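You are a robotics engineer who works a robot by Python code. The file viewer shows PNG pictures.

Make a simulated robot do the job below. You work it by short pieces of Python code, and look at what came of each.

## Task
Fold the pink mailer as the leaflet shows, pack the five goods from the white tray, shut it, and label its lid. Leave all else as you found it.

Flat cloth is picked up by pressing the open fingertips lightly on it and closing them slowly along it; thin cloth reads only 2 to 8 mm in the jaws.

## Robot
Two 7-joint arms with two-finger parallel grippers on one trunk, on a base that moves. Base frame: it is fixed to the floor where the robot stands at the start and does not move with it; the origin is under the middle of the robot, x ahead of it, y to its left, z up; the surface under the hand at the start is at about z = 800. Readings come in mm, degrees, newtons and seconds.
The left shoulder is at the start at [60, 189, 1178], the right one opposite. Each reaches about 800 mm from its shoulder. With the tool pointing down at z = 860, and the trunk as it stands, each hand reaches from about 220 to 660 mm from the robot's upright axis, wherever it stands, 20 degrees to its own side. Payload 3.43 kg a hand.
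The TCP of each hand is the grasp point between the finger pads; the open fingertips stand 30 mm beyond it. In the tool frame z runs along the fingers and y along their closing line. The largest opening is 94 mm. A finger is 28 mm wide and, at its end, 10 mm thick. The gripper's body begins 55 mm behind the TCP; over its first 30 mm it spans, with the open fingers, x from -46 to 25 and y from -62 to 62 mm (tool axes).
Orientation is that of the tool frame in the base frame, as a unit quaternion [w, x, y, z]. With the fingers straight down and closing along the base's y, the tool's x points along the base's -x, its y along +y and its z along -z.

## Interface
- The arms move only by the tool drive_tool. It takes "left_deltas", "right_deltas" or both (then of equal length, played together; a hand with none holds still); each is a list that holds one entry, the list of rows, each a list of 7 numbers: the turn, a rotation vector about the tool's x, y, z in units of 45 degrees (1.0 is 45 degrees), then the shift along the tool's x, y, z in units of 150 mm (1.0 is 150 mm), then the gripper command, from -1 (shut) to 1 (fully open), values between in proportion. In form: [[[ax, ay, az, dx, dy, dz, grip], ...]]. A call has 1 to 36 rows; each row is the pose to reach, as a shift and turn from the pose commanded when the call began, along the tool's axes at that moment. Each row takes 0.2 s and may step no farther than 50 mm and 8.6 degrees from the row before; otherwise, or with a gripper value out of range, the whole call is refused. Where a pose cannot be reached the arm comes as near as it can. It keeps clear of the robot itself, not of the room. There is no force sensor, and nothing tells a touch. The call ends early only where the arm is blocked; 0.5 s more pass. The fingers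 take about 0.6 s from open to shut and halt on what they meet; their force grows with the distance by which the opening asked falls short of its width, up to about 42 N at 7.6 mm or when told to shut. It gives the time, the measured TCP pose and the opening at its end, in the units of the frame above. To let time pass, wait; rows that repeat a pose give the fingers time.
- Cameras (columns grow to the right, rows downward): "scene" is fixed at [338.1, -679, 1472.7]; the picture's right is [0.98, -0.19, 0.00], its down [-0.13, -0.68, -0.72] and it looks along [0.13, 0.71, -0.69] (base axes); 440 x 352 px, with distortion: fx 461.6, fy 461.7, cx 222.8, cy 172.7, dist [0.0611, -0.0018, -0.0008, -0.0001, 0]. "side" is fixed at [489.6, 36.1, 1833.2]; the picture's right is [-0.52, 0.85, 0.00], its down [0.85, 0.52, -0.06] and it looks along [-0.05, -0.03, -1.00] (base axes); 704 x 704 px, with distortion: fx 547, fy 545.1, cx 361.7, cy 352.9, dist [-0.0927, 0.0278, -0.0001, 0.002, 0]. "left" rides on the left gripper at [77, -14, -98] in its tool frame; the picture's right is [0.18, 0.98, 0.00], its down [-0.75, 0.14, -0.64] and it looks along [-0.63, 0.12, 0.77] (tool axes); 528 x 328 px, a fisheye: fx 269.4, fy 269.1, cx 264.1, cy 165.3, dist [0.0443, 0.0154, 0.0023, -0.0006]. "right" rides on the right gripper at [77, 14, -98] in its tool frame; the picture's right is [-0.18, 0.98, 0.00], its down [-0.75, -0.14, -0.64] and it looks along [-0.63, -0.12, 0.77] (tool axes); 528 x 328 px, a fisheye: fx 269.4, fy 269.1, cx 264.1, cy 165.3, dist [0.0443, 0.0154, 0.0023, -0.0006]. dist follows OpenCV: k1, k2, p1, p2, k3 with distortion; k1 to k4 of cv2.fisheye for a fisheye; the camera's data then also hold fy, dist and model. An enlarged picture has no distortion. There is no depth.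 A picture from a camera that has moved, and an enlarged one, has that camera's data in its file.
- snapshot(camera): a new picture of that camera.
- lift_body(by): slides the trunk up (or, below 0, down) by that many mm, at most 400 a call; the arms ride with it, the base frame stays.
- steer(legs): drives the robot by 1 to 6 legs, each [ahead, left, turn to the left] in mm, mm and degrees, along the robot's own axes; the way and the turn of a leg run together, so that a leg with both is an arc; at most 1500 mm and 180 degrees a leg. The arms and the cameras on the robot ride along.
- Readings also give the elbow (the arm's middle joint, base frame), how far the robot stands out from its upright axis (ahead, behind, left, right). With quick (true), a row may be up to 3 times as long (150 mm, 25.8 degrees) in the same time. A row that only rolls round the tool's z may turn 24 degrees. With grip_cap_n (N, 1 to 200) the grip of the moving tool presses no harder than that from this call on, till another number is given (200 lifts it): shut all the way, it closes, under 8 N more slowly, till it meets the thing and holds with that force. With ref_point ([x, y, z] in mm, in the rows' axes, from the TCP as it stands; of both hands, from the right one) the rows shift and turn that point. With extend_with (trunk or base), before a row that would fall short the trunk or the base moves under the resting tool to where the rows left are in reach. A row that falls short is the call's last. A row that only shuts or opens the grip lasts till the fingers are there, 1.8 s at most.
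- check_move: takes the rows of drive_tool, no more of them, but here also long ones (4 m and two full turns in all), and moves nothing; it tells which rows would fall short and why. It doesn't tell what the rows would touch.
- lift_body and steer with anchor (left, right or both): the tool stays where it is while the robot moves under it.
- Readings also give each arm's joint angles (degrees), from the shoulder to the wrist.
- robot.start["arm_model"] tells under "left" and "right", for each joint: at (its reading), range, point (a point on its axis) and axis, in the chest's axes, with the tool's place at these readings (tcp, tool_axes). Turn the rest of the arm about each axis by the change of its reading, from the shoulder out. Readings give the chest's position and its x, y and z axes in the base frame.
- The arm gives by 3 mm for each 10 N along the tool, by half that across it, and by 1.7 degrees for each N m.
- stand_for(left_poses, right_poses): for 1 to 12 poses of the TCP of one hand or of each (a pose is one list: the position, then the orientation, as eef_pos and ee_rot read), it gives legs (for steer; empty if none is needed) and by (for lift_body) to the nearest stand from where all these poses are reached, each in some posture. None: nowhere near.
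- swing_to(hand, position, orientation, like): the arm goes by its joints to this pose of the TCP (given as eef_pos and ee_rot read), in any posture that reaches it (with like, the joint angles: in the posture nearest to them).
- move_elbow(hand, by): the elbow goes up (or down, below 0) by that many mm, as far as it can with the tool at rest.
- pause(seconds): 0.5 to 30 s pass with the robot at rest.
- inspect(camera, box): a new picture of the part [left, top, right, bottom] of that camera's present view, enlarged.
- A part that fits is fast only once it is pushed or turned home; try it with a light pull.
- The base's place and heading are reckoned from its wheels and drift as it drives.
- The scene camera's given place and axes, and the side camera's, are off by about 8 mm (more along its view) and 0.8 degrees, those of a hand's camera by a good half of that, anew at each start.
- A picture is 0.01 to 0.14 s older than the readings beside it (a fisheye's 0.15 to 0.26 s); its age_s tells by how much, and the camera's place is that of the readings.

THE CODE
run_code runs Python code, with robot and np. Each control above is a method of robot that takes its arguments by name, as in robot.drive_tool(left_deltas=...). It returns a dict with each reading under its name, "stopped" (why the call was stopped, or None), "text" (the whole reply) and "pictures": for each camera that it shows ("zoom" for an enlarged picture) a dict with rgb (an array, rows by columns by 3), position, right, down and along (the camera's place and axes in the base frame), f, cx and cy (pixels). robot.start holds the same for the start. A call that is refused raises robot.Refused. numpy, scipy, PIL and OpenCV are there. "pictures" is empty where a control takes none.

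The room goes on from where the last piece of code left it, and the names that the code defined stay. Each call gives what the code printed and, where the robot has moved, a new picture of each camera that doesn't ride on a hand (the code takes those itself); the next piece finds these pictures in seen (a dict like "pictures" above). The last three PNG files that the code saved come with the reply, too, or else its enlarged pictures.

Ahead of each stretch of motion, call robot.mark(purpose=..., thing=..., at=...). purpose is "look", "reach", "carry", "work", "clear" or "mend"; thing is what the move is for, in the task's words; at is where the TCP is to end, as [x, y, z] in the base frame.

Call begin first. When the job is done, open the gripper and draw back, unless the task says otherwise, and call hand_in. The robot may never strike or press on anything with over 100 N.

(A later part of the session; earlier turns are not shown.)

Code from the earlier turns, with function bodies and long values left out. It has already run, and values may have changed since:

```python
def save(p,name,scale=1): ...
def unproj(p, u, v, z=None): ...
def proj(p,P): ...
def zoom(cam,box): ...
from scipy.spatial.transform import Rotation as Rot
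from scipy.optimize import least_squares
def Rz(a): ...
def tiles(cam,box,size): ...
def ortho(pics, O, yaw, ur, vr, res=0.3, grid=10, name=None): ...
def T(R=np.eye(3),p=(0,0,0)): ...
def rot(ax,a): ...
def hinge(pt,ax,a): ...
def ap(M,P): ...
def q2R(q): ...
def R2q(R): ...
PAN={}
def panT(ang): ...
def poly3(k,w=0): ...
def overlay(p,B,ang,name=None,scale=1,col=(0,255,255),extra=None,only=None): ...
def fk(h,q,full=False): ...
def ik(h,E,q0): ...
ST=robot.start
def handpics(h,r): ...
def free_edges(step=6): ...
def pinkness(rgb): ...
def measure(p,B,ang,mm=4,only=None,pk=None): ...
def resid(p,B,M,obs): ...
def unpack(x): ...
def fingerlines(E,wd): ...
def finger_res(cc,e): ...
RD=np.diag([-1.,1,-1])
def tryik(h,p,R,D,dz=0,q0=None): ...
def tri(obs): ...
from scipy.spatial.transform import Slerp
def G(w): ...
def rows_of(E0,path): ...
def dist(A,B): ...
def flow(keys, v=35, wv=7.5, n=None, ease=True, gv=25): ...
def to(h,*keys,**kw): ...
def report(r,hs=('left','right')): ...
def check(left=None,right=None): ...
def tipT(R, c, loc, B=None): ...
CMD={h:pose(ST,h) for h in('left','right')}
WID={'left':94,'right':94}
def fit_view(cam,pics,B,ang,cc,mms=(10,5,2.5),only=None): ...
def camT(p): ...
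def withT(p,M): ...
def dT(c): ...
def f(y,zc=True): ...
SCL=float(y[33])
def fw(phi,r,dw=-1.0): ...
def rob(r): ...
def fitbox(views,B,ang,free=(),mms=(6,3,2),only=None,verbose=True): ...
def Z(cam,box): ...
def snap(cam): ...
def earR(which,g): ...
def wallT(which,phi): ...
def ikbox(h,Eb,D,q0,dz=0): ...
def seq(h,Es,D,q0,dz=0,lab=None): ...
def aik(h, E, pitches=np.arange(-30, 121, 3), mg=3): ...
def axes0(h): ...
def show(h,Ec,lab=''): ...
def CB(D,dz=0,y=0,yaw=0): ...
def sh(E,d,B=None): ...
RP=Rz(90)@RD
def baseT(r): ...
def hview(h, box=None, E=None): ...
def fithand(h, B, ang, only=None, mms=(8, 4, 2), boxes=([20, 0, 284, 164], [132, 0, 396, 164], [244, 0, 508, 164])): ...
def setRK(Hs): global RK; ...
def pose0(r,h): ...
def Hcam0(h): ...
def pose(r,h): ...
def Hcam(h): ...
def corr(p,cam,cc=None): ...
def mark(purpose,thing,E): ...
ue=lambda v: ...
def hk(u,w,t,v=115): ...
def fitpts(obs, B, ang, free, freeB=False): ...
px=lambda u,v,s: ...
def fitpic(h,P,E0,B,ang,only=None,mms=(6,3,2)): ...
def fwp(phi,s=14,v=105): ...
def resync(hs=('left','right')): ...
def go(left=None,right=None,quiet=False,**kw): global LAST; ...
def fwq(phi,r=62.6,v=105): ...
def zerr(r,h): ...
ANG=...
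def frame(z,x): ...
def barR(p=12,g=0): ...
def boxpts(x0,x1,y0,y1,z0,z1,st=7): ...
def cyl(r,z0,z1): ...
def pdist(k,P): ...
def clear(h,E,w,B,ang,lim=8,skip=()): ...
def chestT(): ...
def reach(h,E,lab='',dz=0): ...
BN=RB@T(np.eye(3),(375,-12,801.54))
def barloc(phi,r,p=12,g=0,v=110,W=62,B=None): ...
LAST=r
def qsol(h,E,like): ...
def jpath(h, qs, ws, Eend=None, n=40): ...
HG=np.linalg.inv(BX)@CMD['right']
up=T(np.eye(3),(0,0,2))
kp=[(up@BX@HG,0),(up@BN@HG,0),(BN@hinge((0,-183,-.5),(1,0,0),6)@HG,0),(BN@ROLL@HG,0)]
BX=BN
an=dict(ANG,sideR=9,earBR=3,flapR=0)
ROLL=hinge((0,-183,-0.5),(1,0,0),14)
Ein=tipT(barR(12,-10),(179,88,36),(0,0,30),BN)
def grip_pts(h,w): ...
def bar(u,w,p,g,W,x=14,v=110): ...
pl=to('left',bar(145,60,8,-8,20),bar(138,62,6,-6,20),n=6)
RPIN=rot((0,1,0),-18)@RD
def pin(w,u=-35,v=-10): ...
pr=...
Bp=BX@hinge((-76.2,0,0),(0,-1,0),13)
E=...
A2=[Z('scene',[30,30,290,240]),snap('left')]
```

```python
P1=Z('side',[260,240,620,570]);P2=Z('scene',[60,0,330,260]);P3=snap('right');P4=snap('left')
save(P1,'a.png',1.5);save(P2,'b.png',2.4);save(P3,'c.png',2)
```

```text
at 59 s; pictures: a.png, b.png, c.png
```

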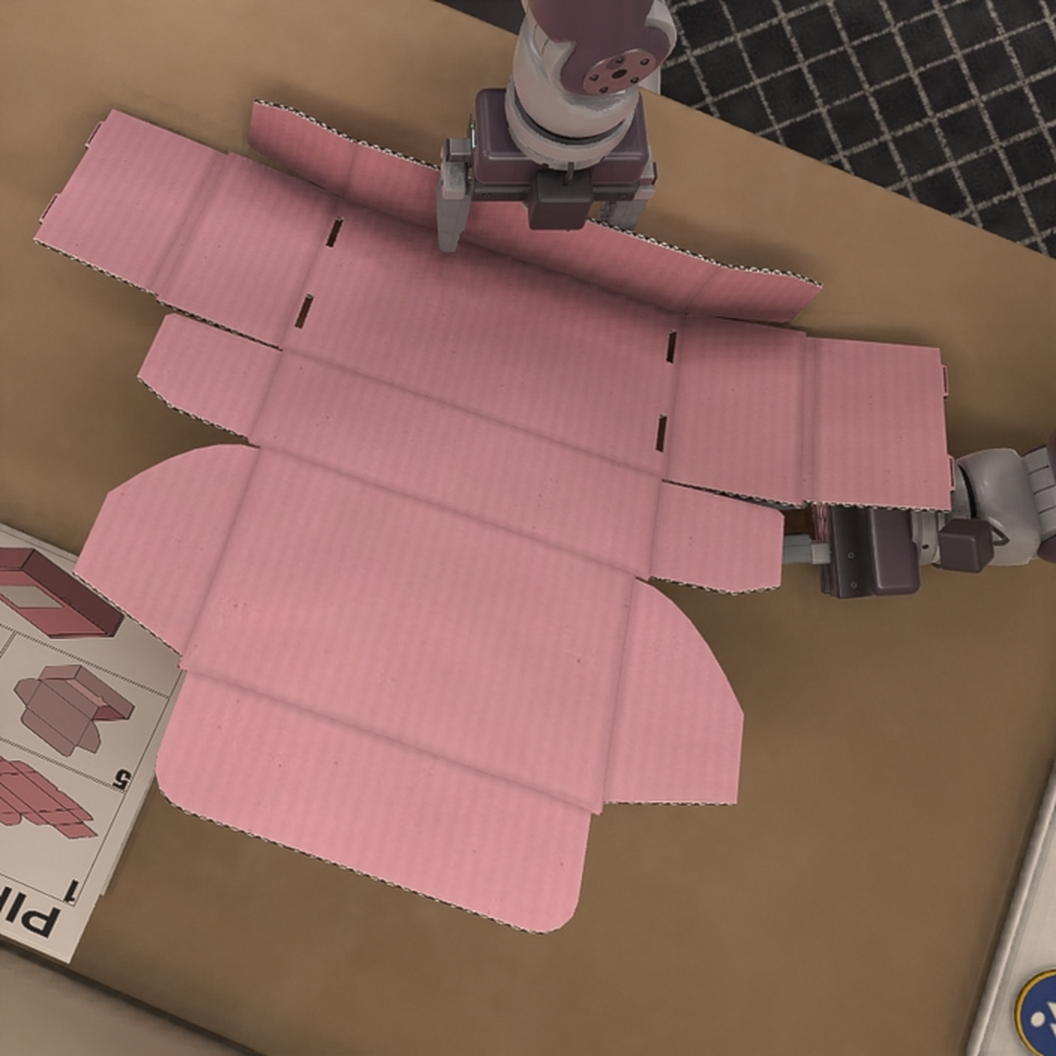

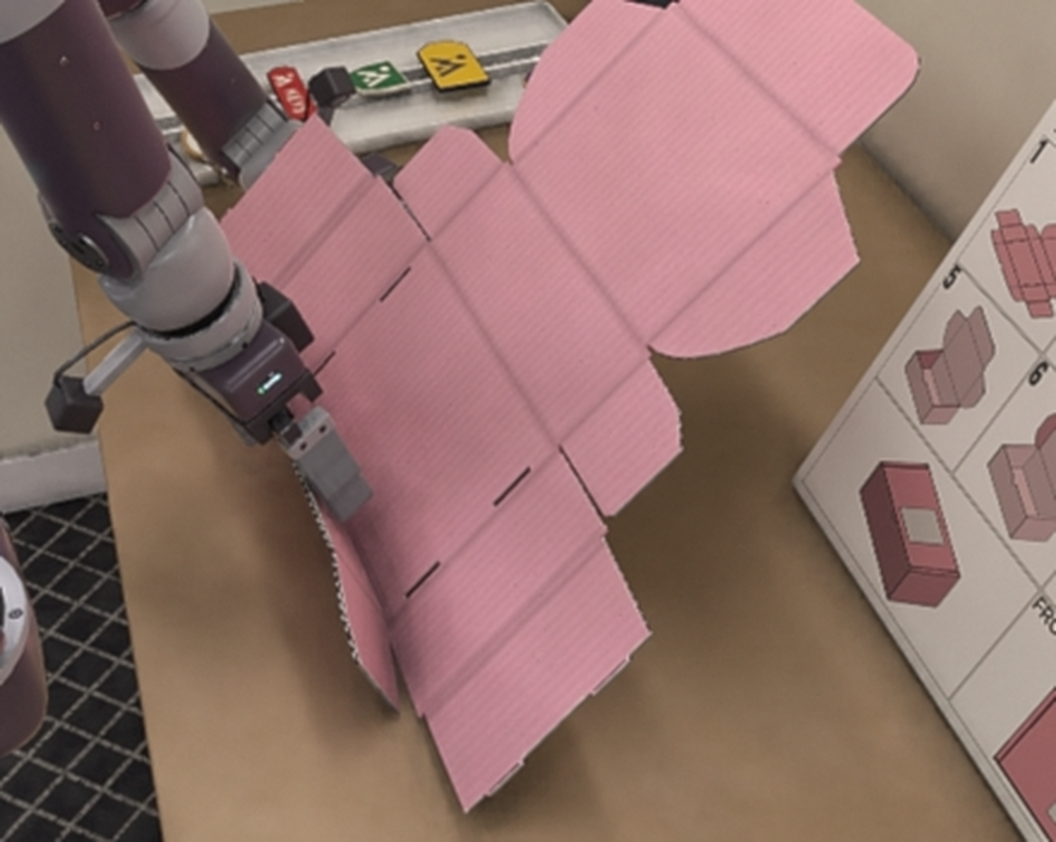

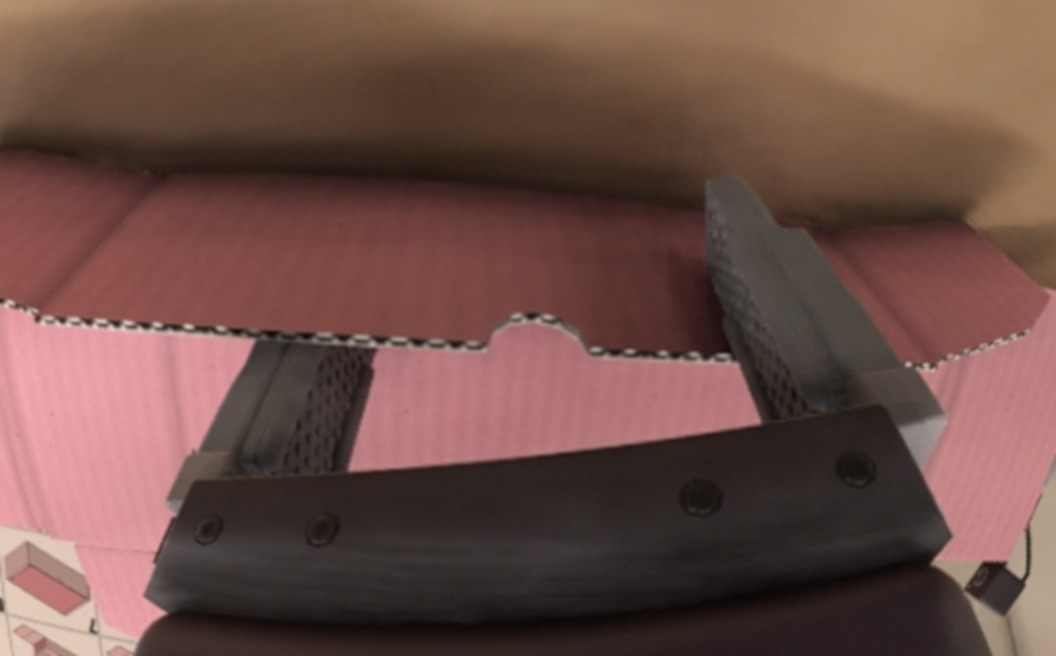

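```python
src10=r'''
def fit6(obs,B,ang,free,sig=60):
    x0=np.r_[np.zeros(6),[ang.get(k,0) for k in free]]
    def un(x):
        a=dict(ang);a.update(zip(free,x[6:]));return B@dT(x[:6]),a
    def f(x):
        Bn,a=un(x);M=panT(a);r=[]
        for p,k,X,uv in obs:
            P=ap(Bn@M[k],X);r+=list((proj(p,P)[0]-uv)*np.linalg.norm(P-p['position'])/p['f'])
        return np.r_[r,(x-x0)/sig]
    s=least_squares(f,x0);Bn,a=un(s.x);print({k:round(float(a[k]),1) for k in free},'res',np.abs(s.fun[:-len(x0)]).reshape(-1,2).max(1).round(1));desc(Bn);return Bn,a
def desc(B):
    D=np.linalg.inv(BN)@B;print('pose in BN: pos',D[:3,3].round(1),'yaw,pitch(up at back),roll(left up)',(Rot.from_matrix(D[:3,:3]).as_euler('ZYX',degrees=True)*[1,-1,1]).round(1))
def S(u,v,w=1): return (u*SCL,v*SCL,w)
'''
exec(src10)
o=[(P1,'floor',S(-56.8,-115),px(340,219,1.5)),(P1,'floor',S(56.8,-115),px(300,326,1.5)),(P1,'floor',S(-56.8,115),px(674,333,1.5)),(P1,'floor',S(56.8,115),px(660,450,1.5)),
(P1,'innerR',S(-71.2,-281.5),px(112,110,1.5)),(P1,'innerR',S(71.2,-281.5),px(35,238,1.5)),(P1,'innerL',S(-71.2,281.5),px(940,349,1.5)),(P1,'innerL',S(71.2,281.5),px(950,509,1.5)),
(P1,'lid',S(306,111),px(603,814,1.5)),(P1,'lid',S(306,-111),px(181,666,1.5)),(P1,'flapL',S(274.5,179),px(737,803,1.5)),(P1,'flapR',S(274.5,-179),px(74,571,1.5)),(P1,'back',S(155,118.7),px(649,580,1.5)),
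(P1,'earFR',S(-136.3,-191.3),px(254,103,1.5)),(P1,'earFL',S(-136.3,191.3),px(822,287,1.5)),(P1,'earBL',S(136.3,191.3),px(781,587,1.5)),(P1,'earBR',S(136.3,-191.3),px(138,375,1.5)),
(P2,'floor',S(-56.8,-115),px(407,595,2.4)),(P2,'floor',S(56.8,-115),px(529,469,2.4)),(P2,'floor',S(56.8,115),px(409,268,2.4)),(P2,'innerR',S(-71.2,-281.5),px(467,811,2.4)),(P2,'innerR',S(71.2,-281.5),px(650,633,2.4)),
(P2,'lid',S(306,-111),px(841,161,2.4)),(P2,'flapR',S(274.5,-179),px(859,259,2.4)),(P2,'innerL',S(71.2,281.5),px(314,115,2.4)),(P2,'earBR',S(136.3,-191.3),px(680,447,2.4)),(P2,'earFR',S(-136.3,-191.3),px(354,657,2.4)),
(P3,'front',S(-154.5,-118.7,0),px(38,318,2)),(P3,'front',S(-154.5,11,0),px(588,351,2))]
B7,a7=fit6(o,BN@hinge((-76,0,0),(0,-1,0),28),ANG,['front','back','lid','sideL','sideR','earFL','earFR','earBL','earBR','flapL','flapR'])
Er=pose(LAST,'right');print('right in box',(np.linalg.inv(B7)@Er).round(2)[:3]);print(clear('right',Er,91.6,B7,a7,8));print(clear('left',CMD['left'],20,B7,a7,15))
M=panT(a7)
for k in PAN: print(k,(ap(np.linalg.inv(BN)@B7@M[k],poly3(k))[:,2].min()).round(1),end='; ')
print(ap(np.linalg.inv(BN)@B7,[(-76,120,0),(-76,-120,0),(76,120,0)]))
overlay(P2,B7,a7,'a.png',2.4);overlay(P4,B7,a7,'b.png',2)
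```

```text
{'front': 113.9, 'back': -3.0, 'lid': -1.1, 'sideL': 16.6, 'sideR': 3.9, 'earFL': -17.3, 'earFR': -11.7, 'earBL': 8.0, 'earBR': 0.4, 'flapL': 1.4, 'flapR': 0.7} res [0.9 0.8 1.  1.5 0.3 0.4 0.9 1.2 1.5 1.2 1.  0.7 0.6 0.9 0.  0.1 0.4 2.  1.1 0.8 1.3 1.  1.3 1.1 0.9 1.7 3.5 2.  0.4]
pose in BN: pos [ 43.5 -30.4  50.2] yaw,pitch(up at back),roll(left up) [-17.6  42.3  -0.3]
right in box [[ -0.87  -0.26  -0.41 -48.33]
 [ -0.32   0.94   0.1   -1.01]
 [  0.36   0.22  -0.91  62.33]]
tip+/front 0, fing+/front -0, tip-/front 0, fing-/front 0
rail/sideL 15, rail/spineL 10, rail/innerL 4, body/innerL -1, hous/table 11, wrist/table 15, wrist/innerL 13, cam/innerL 1
floor -1.5; front -1.5; back 101.1; lid 149.7; tuck 242.0; earFL -5.2; earBL 103.1; sideL -1.5; spineL 16.2; innerL 17.6; flapL 151.4; earFR -1.7; earBR 104.0; sideR -1.2; spineR 5.4; innerR 5.8; flapR 152.3; [[  26.58  100.83   -1.42]
 [ -46.69 -127.71   -0.47]
 [ 133.67   66.92  100.97]]
at 59 s; pictures: a.png, b.png
```

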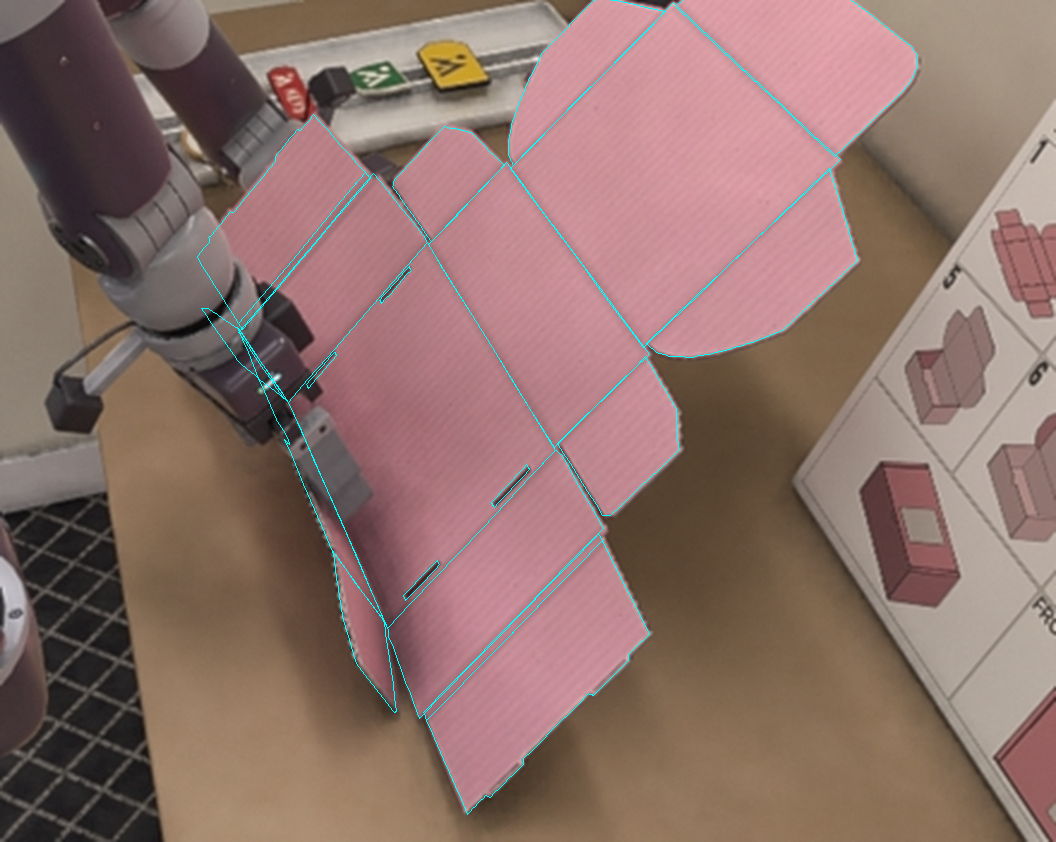

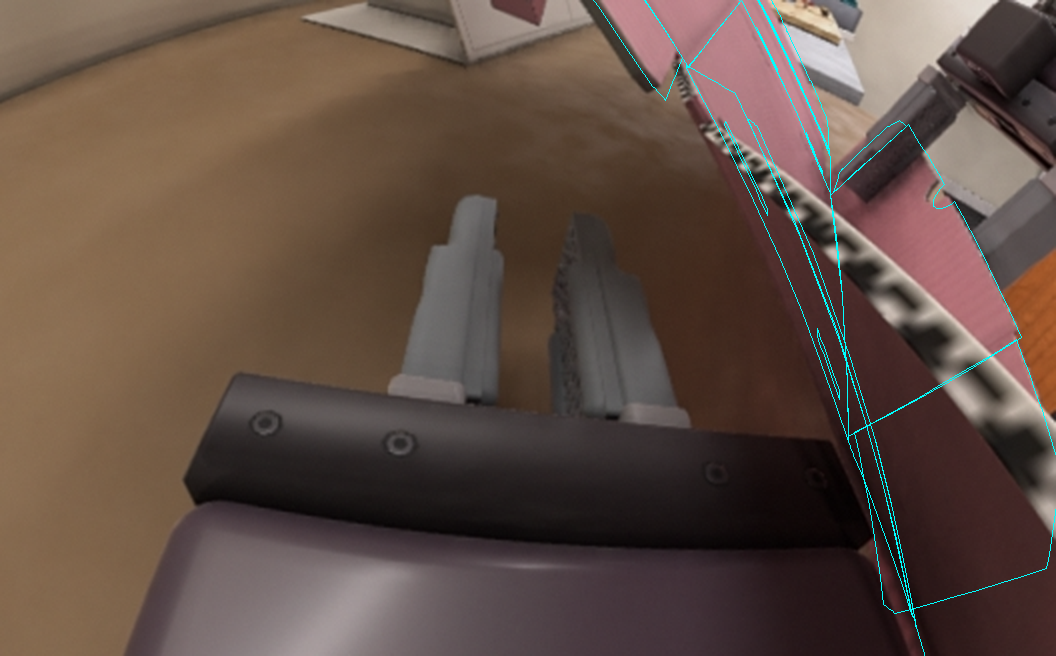

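```python
GF=T(np.array([[0,-1,0],[0,0,-1],[1,0,0.]]).T,(-76.2-63,-1,0))
Eg=B7@panT(a7)['front']@GF;Eg=T(Eg[:3,:3],Eg[:3,3]+[0,0,2])
E0=pose(LAST,'right');print(dist(E0,Eg),(np.linalg.inv(BN)@Eg)[:3,3],(np.linalg.inv(BN)@E0)[:3,3])
Eu=T(E0[:3,:3],E0[:3,3]+[0,0,1])
sl_=Slerp([0,1],Rot.from_matrix([Eu[:3,:3],Eg[:3,:3]]))
pr=[(Eu,94)]
for t in np.linspace(0,1,11)[1:]:
    be=np.radians(19+71*t);W=min(94,(16+28*np.cos(be))/np.sin(be))
    pr.append((T(sl_(t).as_matrix(),Eu[:3,3]*(1-t)+Eg[:3,3]*t),W))
pr+=[(Eg,0),(Eg,0)]
Bp=BN@hinge((-76.2,0,0),(0,-1,0),16)
Et=T(np.eye(3),(0,0,1))@Bp@wallT('front',88)@GF
pr2=flow([(Eg,0),(Et,0)],v=12,wv=3)
check(right=pr+pr2)
mark('mend','front wall of the pink mailer',Et)
r=go(right=pr);r=go(right=pr2)
A2=[Z('scene',[30,10,290,240]),snap('left'),Z('side',[280,230,620,550])]
overlay(A2[0],Bp,dict(ANG,front=88),'a.png',2.2);overlay(A2[1],Bp,dict(ANG,front=88),'b.png',2);overlay(A2[2],Bp,dict(ANG,front=88),'c.png',1.5)
```

```text
(np.float64(3.3624158458157782), np.float64(71.21922498690533)) [-29.45  -8.03  60.71] [-30.8   -7.58  63.76]
20 rows: every row is in reach
left box [162.1 120.7  49.7] err [ 0.2 -1.3  0.7] rot [-0.3 -0.2  0.1] w 20.0 q [  15   83    9   61 -101  -89 -154]
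right box [-28.2  -8.1  60.6] err [ 1.2 -0.1 -0.2] rot [-0.5  0.  -0.1] w 6.8 q [-41  17  46 106 -83  16  50]
t 62.6 chest z 1120.3 stopped None
left box [162.3 120.7  49.6] err [ 0.4 -1.3  0.6] rot [-0.2 -0.1 -0.1] w 20.0 q [  15   83    9   61 -101  -89 -154]
right box [-95.   -1.   61.6] err [ 0.6 -0.   0.6] rot [-0.4  0.1 -0.5] w 6.9 q [ -49    0   64  108 -100   14   59]
t 64.4 chest z 1120.9 stopped None
at 64 s; pictures: scene, side, a.png, b.png, c.png
```

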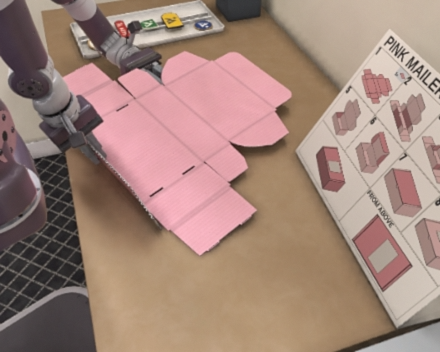

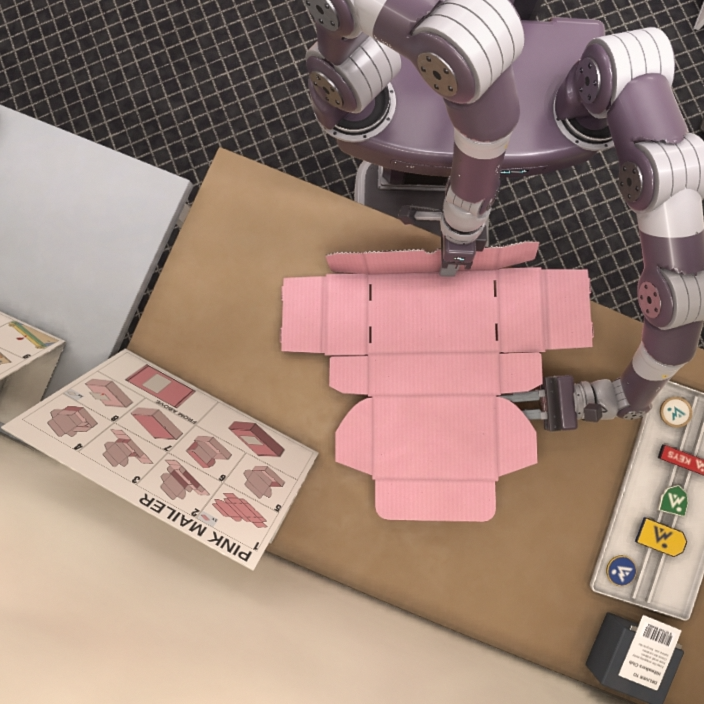

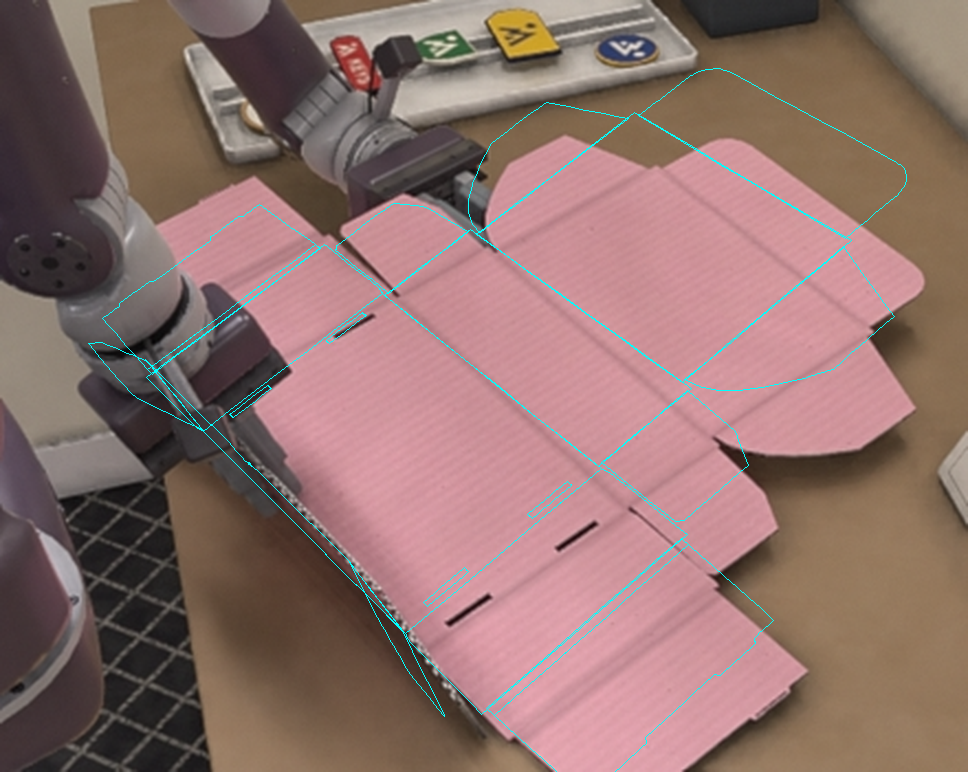

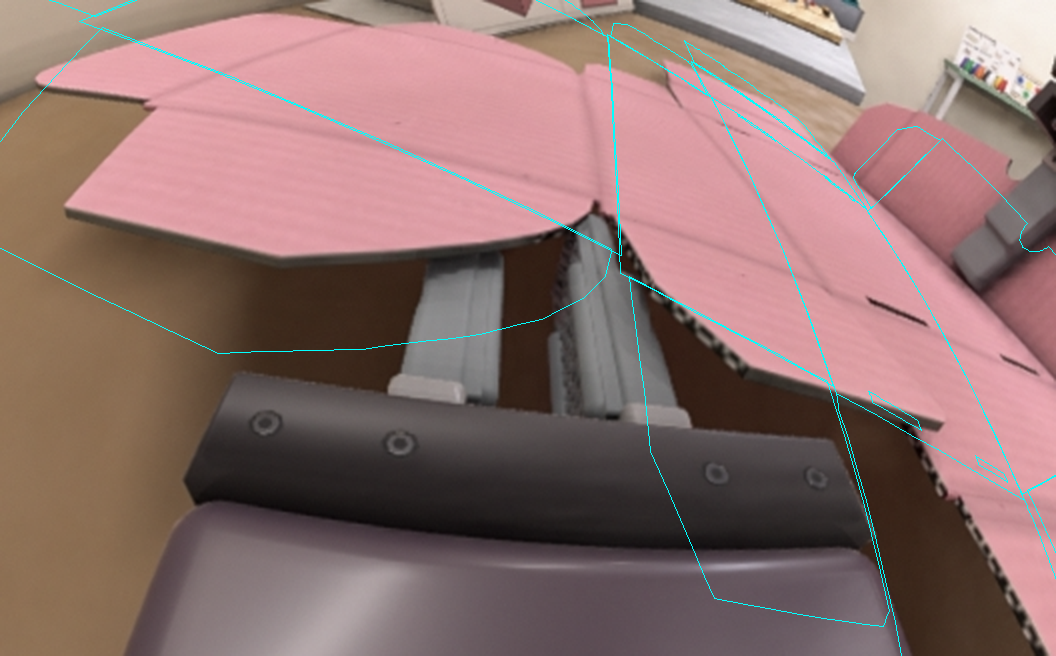

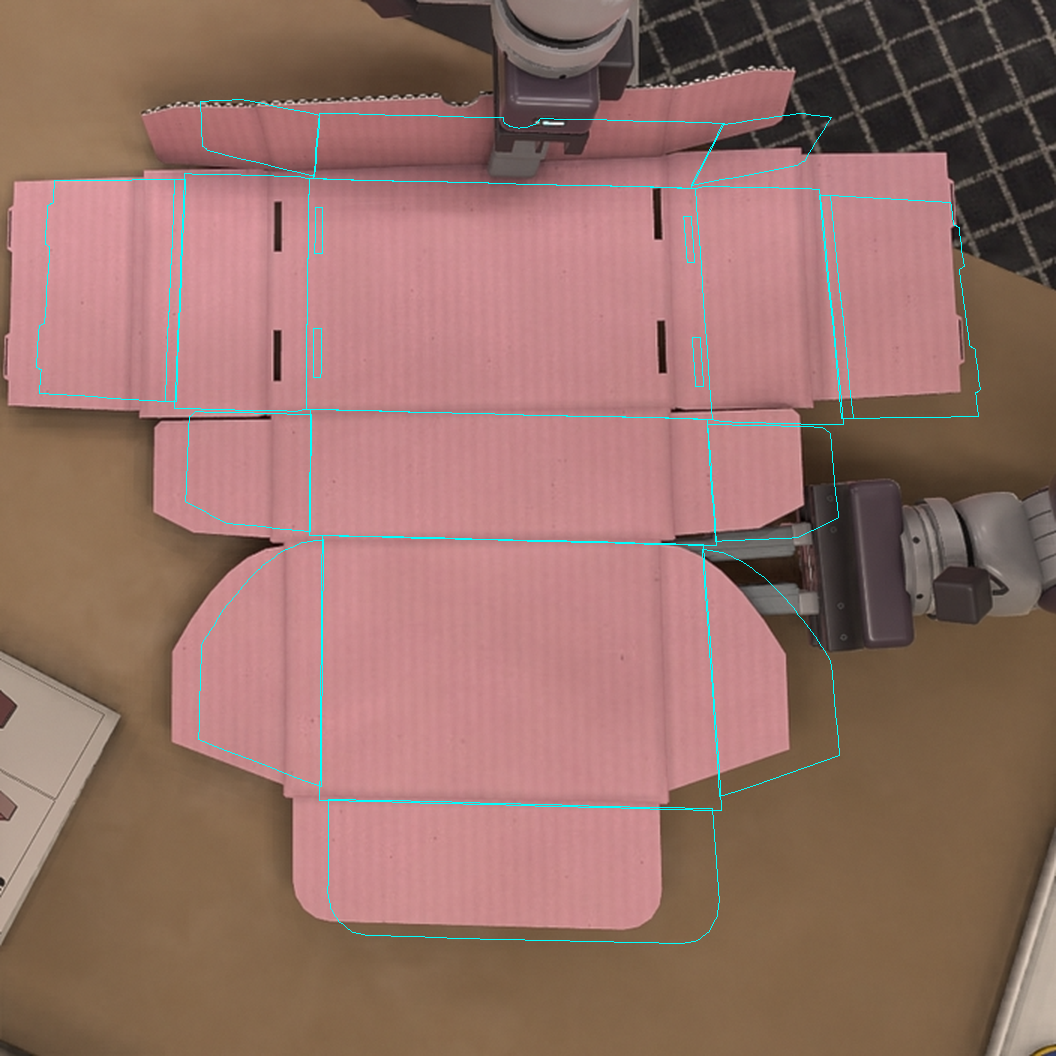

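```python
P1,P2,P4=A2[2],A2[0],A2[1]
o=[(P1,'floor',S(-56.8,-115),px(278,202,1.5)),(P1,'floor',S(56.8,-115),px(277,380,1.5)),(P1,'floor',S(-56.8,115),px(657,189,1.5)),(P1,'floor',S(56.8,115),px(662,372,1.5)),
(P1,'innerR',S(-71.2,-281.5),px(15,183,1.5)),(P1,'innerR',S(71.2,-281.5),px(9,404,1.5)),(P1,'innerL',S(-71.2,281.5),px(946,154,1.5)),(P1,'innerL',S(71.2,281.5),px(960,390,1.5)),
(P1,'lid',S(306,111),px(667,802,1.5)),(P1,'lid',S(306,-111),px(284,796,1.5)),(P1,'flapL',S(274.5,179),px(789,749,1.5)),(P1,'flapR',S(274.5,-179),px(172,741,1.5)),
(P1,'earFR',S(-136.3,-191.3),px(142,112,1.5)),(P1,'earFL',S(-136.3,191.3),px(795,70,1.5)),(P1,'earBL',S(136.3,191.3),px(803,505,1.5)),(P1,'earBR',S(136.3,-191.3),px(154,511,1.5)),(P1,'front',S(-154.5,-11,0),px(441,97,1.5)),
(P2,'floor',S(-56.8,-115),px(447,624,2.2)),(P2,'floor',S(56.8,-115),px(597,524,2.2)),(P2,'floor',S(56.8,115),px(373,316,2.2)),(P2,'innerR',S(71.2,-281.5),px(807,671,2.2)),
(P2,'lid',S(306,-111),px(875,329,2.2)),(P2,'flapR',S(274.5,-179),px(915,408,2.2)),(P2,'flapL',S(274.5,179),px(565,136,2.2)),(P2,'innerL',S(71.2,281.5),px(254,177,2.2)),(P2,'earBR',S(136.3,-191.3),px(778,527,2.2)),
(P4,'flapL',S(274.5,179),px(66,206,2)),(P4,'flapL',S(220.7,179),px(280,257,2)),(P4,'earBL',S(136.3,191.3),px(746,370,2))]
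B8,a8=fit6(o,BN@hinge((-76,0,0),(0,-1,0),8),ANG,['front','back','lid','sideL','sideR','earFL','earFR','earBL','earBR','flapL','flapR'])
M=panT(a8)
for k in PAN: print(k,(ap(np.linalg.inv(BN)@B8@M[k],poly3(k))[:,2].min()).round(1),end='; ')
print('\nright in box',(np.linalg.inv(B8)@CMD['right']).round(2)[:3]);print('left edge pt in box',ap(np.linalg.inv(B8)@CMD['left'],[(14,25,8),(14,20,30)]));print(clear('left',CMD['left'],20,B8,a8,8))
sd0=corr(ST['pictures']['side'],'side');sd1=snap('side');sc1=snap('scene')
LF0=np.array([unproj(sd0,*uv,z) for uv,z in(((335,438),801),((135,351),801),((285,555),1060),((21,435),1060))])
LF1=np.array([unproj(sd1,*uv,z) for uv,z in(((319,452),801),((124,349),801),((252,570),1060),((2,428),1060))])
print(LF0,LF1-LF0,(LF1-LF0).mean(0));print(ap(np.linalg.inv(BN),LF1))
```

```text
{'front': 77.8, 'back': -7.0, 'lid': 7.1, 'sideL': 1.9, 'sideR': 4.1, 'earFL': -16.8, 'earFR': -7.9, 'earBL': 14.7, 'earBR': 4.8, 'flapL': 7.8, 'flapR': 2.6} res [0.5 0.5 0.3 1.5 0.6 1.  0.1 1.6 0.7 0.4 0.2 0.8 0.2 0.1 2.2 0.7 1.4 0.7 1.8 1.3 0.6 1.8 1.2 3.1 0.5 0.3 0.2 4.7 6. ]
pose in BN: pos [ -7.1 -25.5  30.7] yaw,pitch(up at back),roll(left up) [1.  5.7 7.7]
floor 7.2; front 7.6; back 20.9; lid 22.0; tuck 37.5; earFL 41.6; earBL 52.1; sideL 39.1; spineL 52.1; innerL 53.2; flapL 51.3; earFR -1.2; earBR 17.8; sideR 2.3; spineR 2.3; innerR -2.0; flapR 20.9; 
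right in box [[ -0.02  -0.98   0.21 -84.73]
 [ -0.99  -0.01  -0.14  30.97]
 [  0.13  -0.21  -0.97  35.03]]
left edge pt in box [[149.75 134.01  -1.3 ]
 [156.38 112.44  -1.4 ]]
tip+/back 2, tip+/lid 2, tip+/earBL 4, tip+/flapL -1, fing+/earBL -1, fing+/flapL 1, tip-/lid 4, tip-/flapL -1, fing-/flapL -1, rail/earBL 8
[[ 596.89   43.39  801.  ]
 [ 654.84 -368.2   801.  ]
 [ 744.87   66.29 1060.  ]
 [ 803.67 -347.   1060.  ]] [[ 37.69 -12.01   0.  ]
 [  7.97 -20.69   0.  ]
 [ 42.28 -28.4    0.  ]
 [  7.01 -30.37   0.  ]] [ 23.74 -22.87   0.  ]
[[ 256.2  -227.16   -0.54]
 [  72.97 -606.44   -0.54]
 [ 392.05 -296.93  258.46]
 [ 207.21 -669.53  258.46]]
at 64 s; pictures: none, as the robot has not moved
```

```python
GF2=np.linalg.inv(B8@wallT('front',a8['front']))@CMD['right']
def Fpose(v,roll,tilt,u=0,w=0): return BN@T(np.eye(3),(u,v,w))@hinge((0,-183,-.5),(1,0,0),roll)@wallT('front',tilt)@GF2
print(dist(Fpose(-22,7.7,72,-7),CMD['right']),(np.linalg.inv(BN)@CMD['right'])[:3,3],(np.linalg.inv(BN)@Fpose(-22,7.7,72,-7))[:3,3])
pr=to('right',(Fpose(-14,10.5,71,-4),0),(Fpose(3,10.5,71,0),0),(Fpose(2,5,72,0),0),(Fpose(0,0,73,0,0.5),0),v=10,wv=2.5)
check(right=pr)
mark('mend','back wall of the pink mailer',pr[-1][0])
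r=go(right=pr)
Bp=BN@hinge((-76.2,0,0),(0,-1,0),16)
A2=[Z('scene',[30,10,290,240]),snap('left'),Z('side',[280,230,620,550])]
an=dict(ANG,front=89,earBL=15,flapL=8)
overlay(A2[0],Bp,an,'a.png',2.2);overlay(A2[1],Bp,an,'b.png',2);overlay(A2[2],Bp,an,'c.png',1.5)
```

```text
(np.float64(3.719967399024659), np.float64(1.7657438308139737)) [-95.65  -1.    60.95] [-95.23   2.42  62.34]
9 rows: every row is in reach
left box [161.9 121.7  48. ] err [-0.  -0.3 -1. ] rot [-0.3 -0.1 -0.1] w 20.0 q [  15   83    9   61 -101  -89 -154]
right box [-86.2  32.5  35.4] err [1.4 1.5 0.7] rot [-0.1 -0.2 -0.7] w 6.8 q [-55  24  44 107 -82  19  47]
t 66.4 chest z 1121.0 stopped None
at 66 s; pictures: scene, side, a.png, b.png, c.png
```

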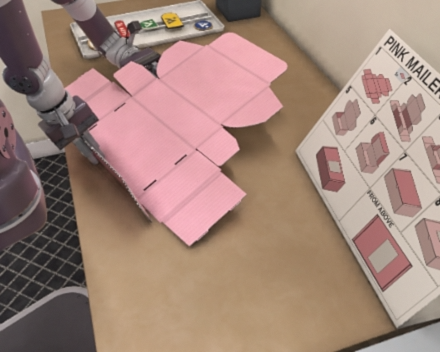

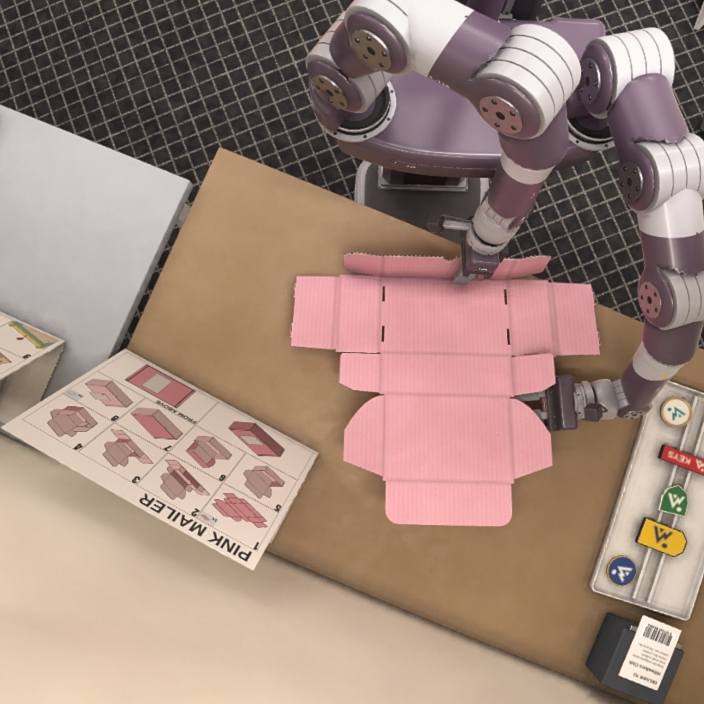

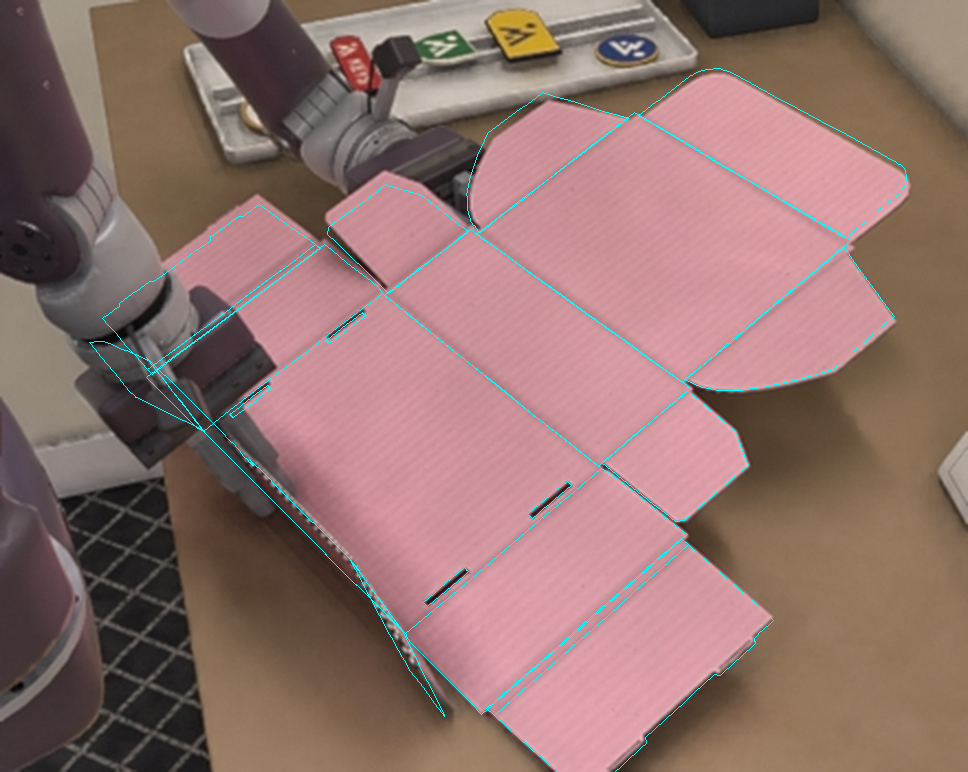

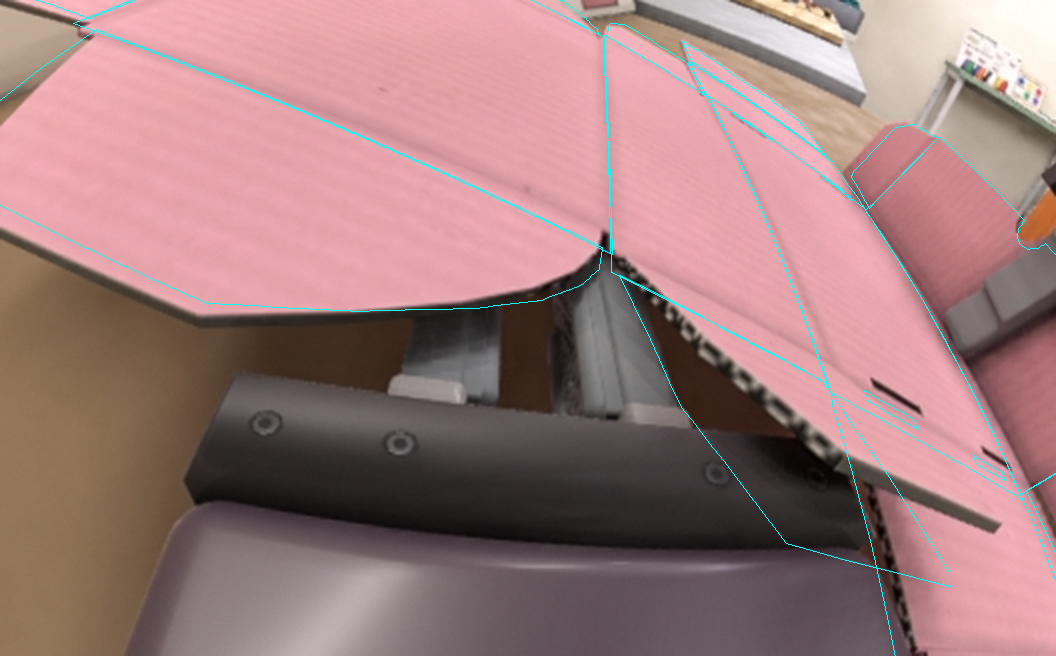

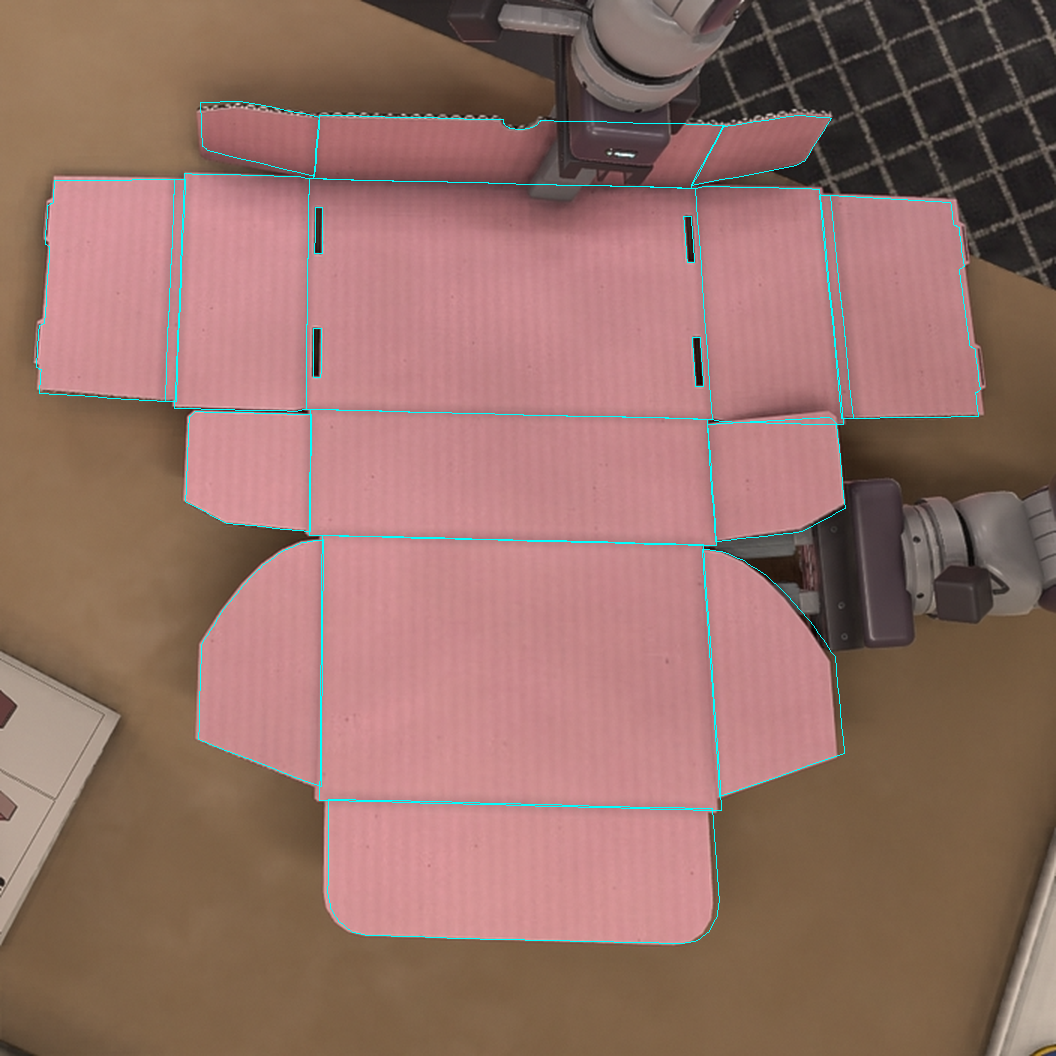

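```python
def strad(alpha,tilt,d,W=50,v=31):
    Bq=BX@hinge((-76.2,0,0),(0,-1,0),alpha);c=ap(np.linalg.inv(BX)@Bq,(-25.5,v,1.2))-[0,0,d]
    return (tipT(rot((0,1,0),-tilt)@RP,c,(0,-W/2-5,30)),W)
E=CMD['right'];E1=strad(16,12,-2)[0]
mid=T(Slerp([0,1],Rot.from_matrix([E[:3,:3],E1[:3,:3]]))(.5).as_matrix(),(E[:3,3]+E1[:3,3])/2)
pr=[(E,22),(E,36),(mid,50),(E1,50),strad(16,12,1)]
pl=[(CMD['left'],20)]*5
for al,W,g,d in((13,24,-6,2),(10,30,-5,3),(7,38,-4,4),(4,46,-3,5),(2,52,-2,6),(0,58,-1,7.5)):
    sb=(62-152.4*np.sin(np.radians(al)))/72;pr.append(strad(al,al*.75,d))
    pl.append(bar(-76.2+152.4*np.cos(np.radians(al))+72*np.sqrt(1-sb*sb),62,7,g,W))
def barB(phi,r,p=8,W=62):
    a=np.radians(phi);return bar(76.2+r*np.cos(a)+np.sin(a),r*np.sin(a)-np.cos(a),p,0,W,14 if phi<=90 else -14)
pr+=[strad(0,0,9)]*2;pl+=[barB(62,72,7),barB(66,72)]
pl+=[barB(a,72) for a in(73,81,89)]
check(pl,pr)
mark('work','back wall of the pink mailer',pl[-1][0])
r=go(pl,pr)
A2=[Z('scene',[30,0,290,240]),snap('left'),Z('side',[280,200,620,450])]
an=dict(ANG,front=88,earBL=15,back=89)
overlay(A2[0],BX,an,'a.png',2.2);overlay(A2[1],BX,an,'b.png',2);overlay(A2[2],BX,an,'c.png',1.5)
```

```text
16 rows: every row is in reach
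left box [126.1 119.   60.2] err [ 1.7 -0.8  0.9] rot [-0.2 -0.7  0.1] w 61.3 q [  15   76   12   68 -107  -89 -158]
right box [-54.1  32.1  30.6] err [1.4 1.1 8.4] rot [ 0.3 -1.  -0.1] w 49.4 q [-39  50  -2 126  -5   5 -46]
t 71.3 chest z 1119.7 stopped None
at 71 s; pictures: scene, side, a.png, b.png, c.png
```

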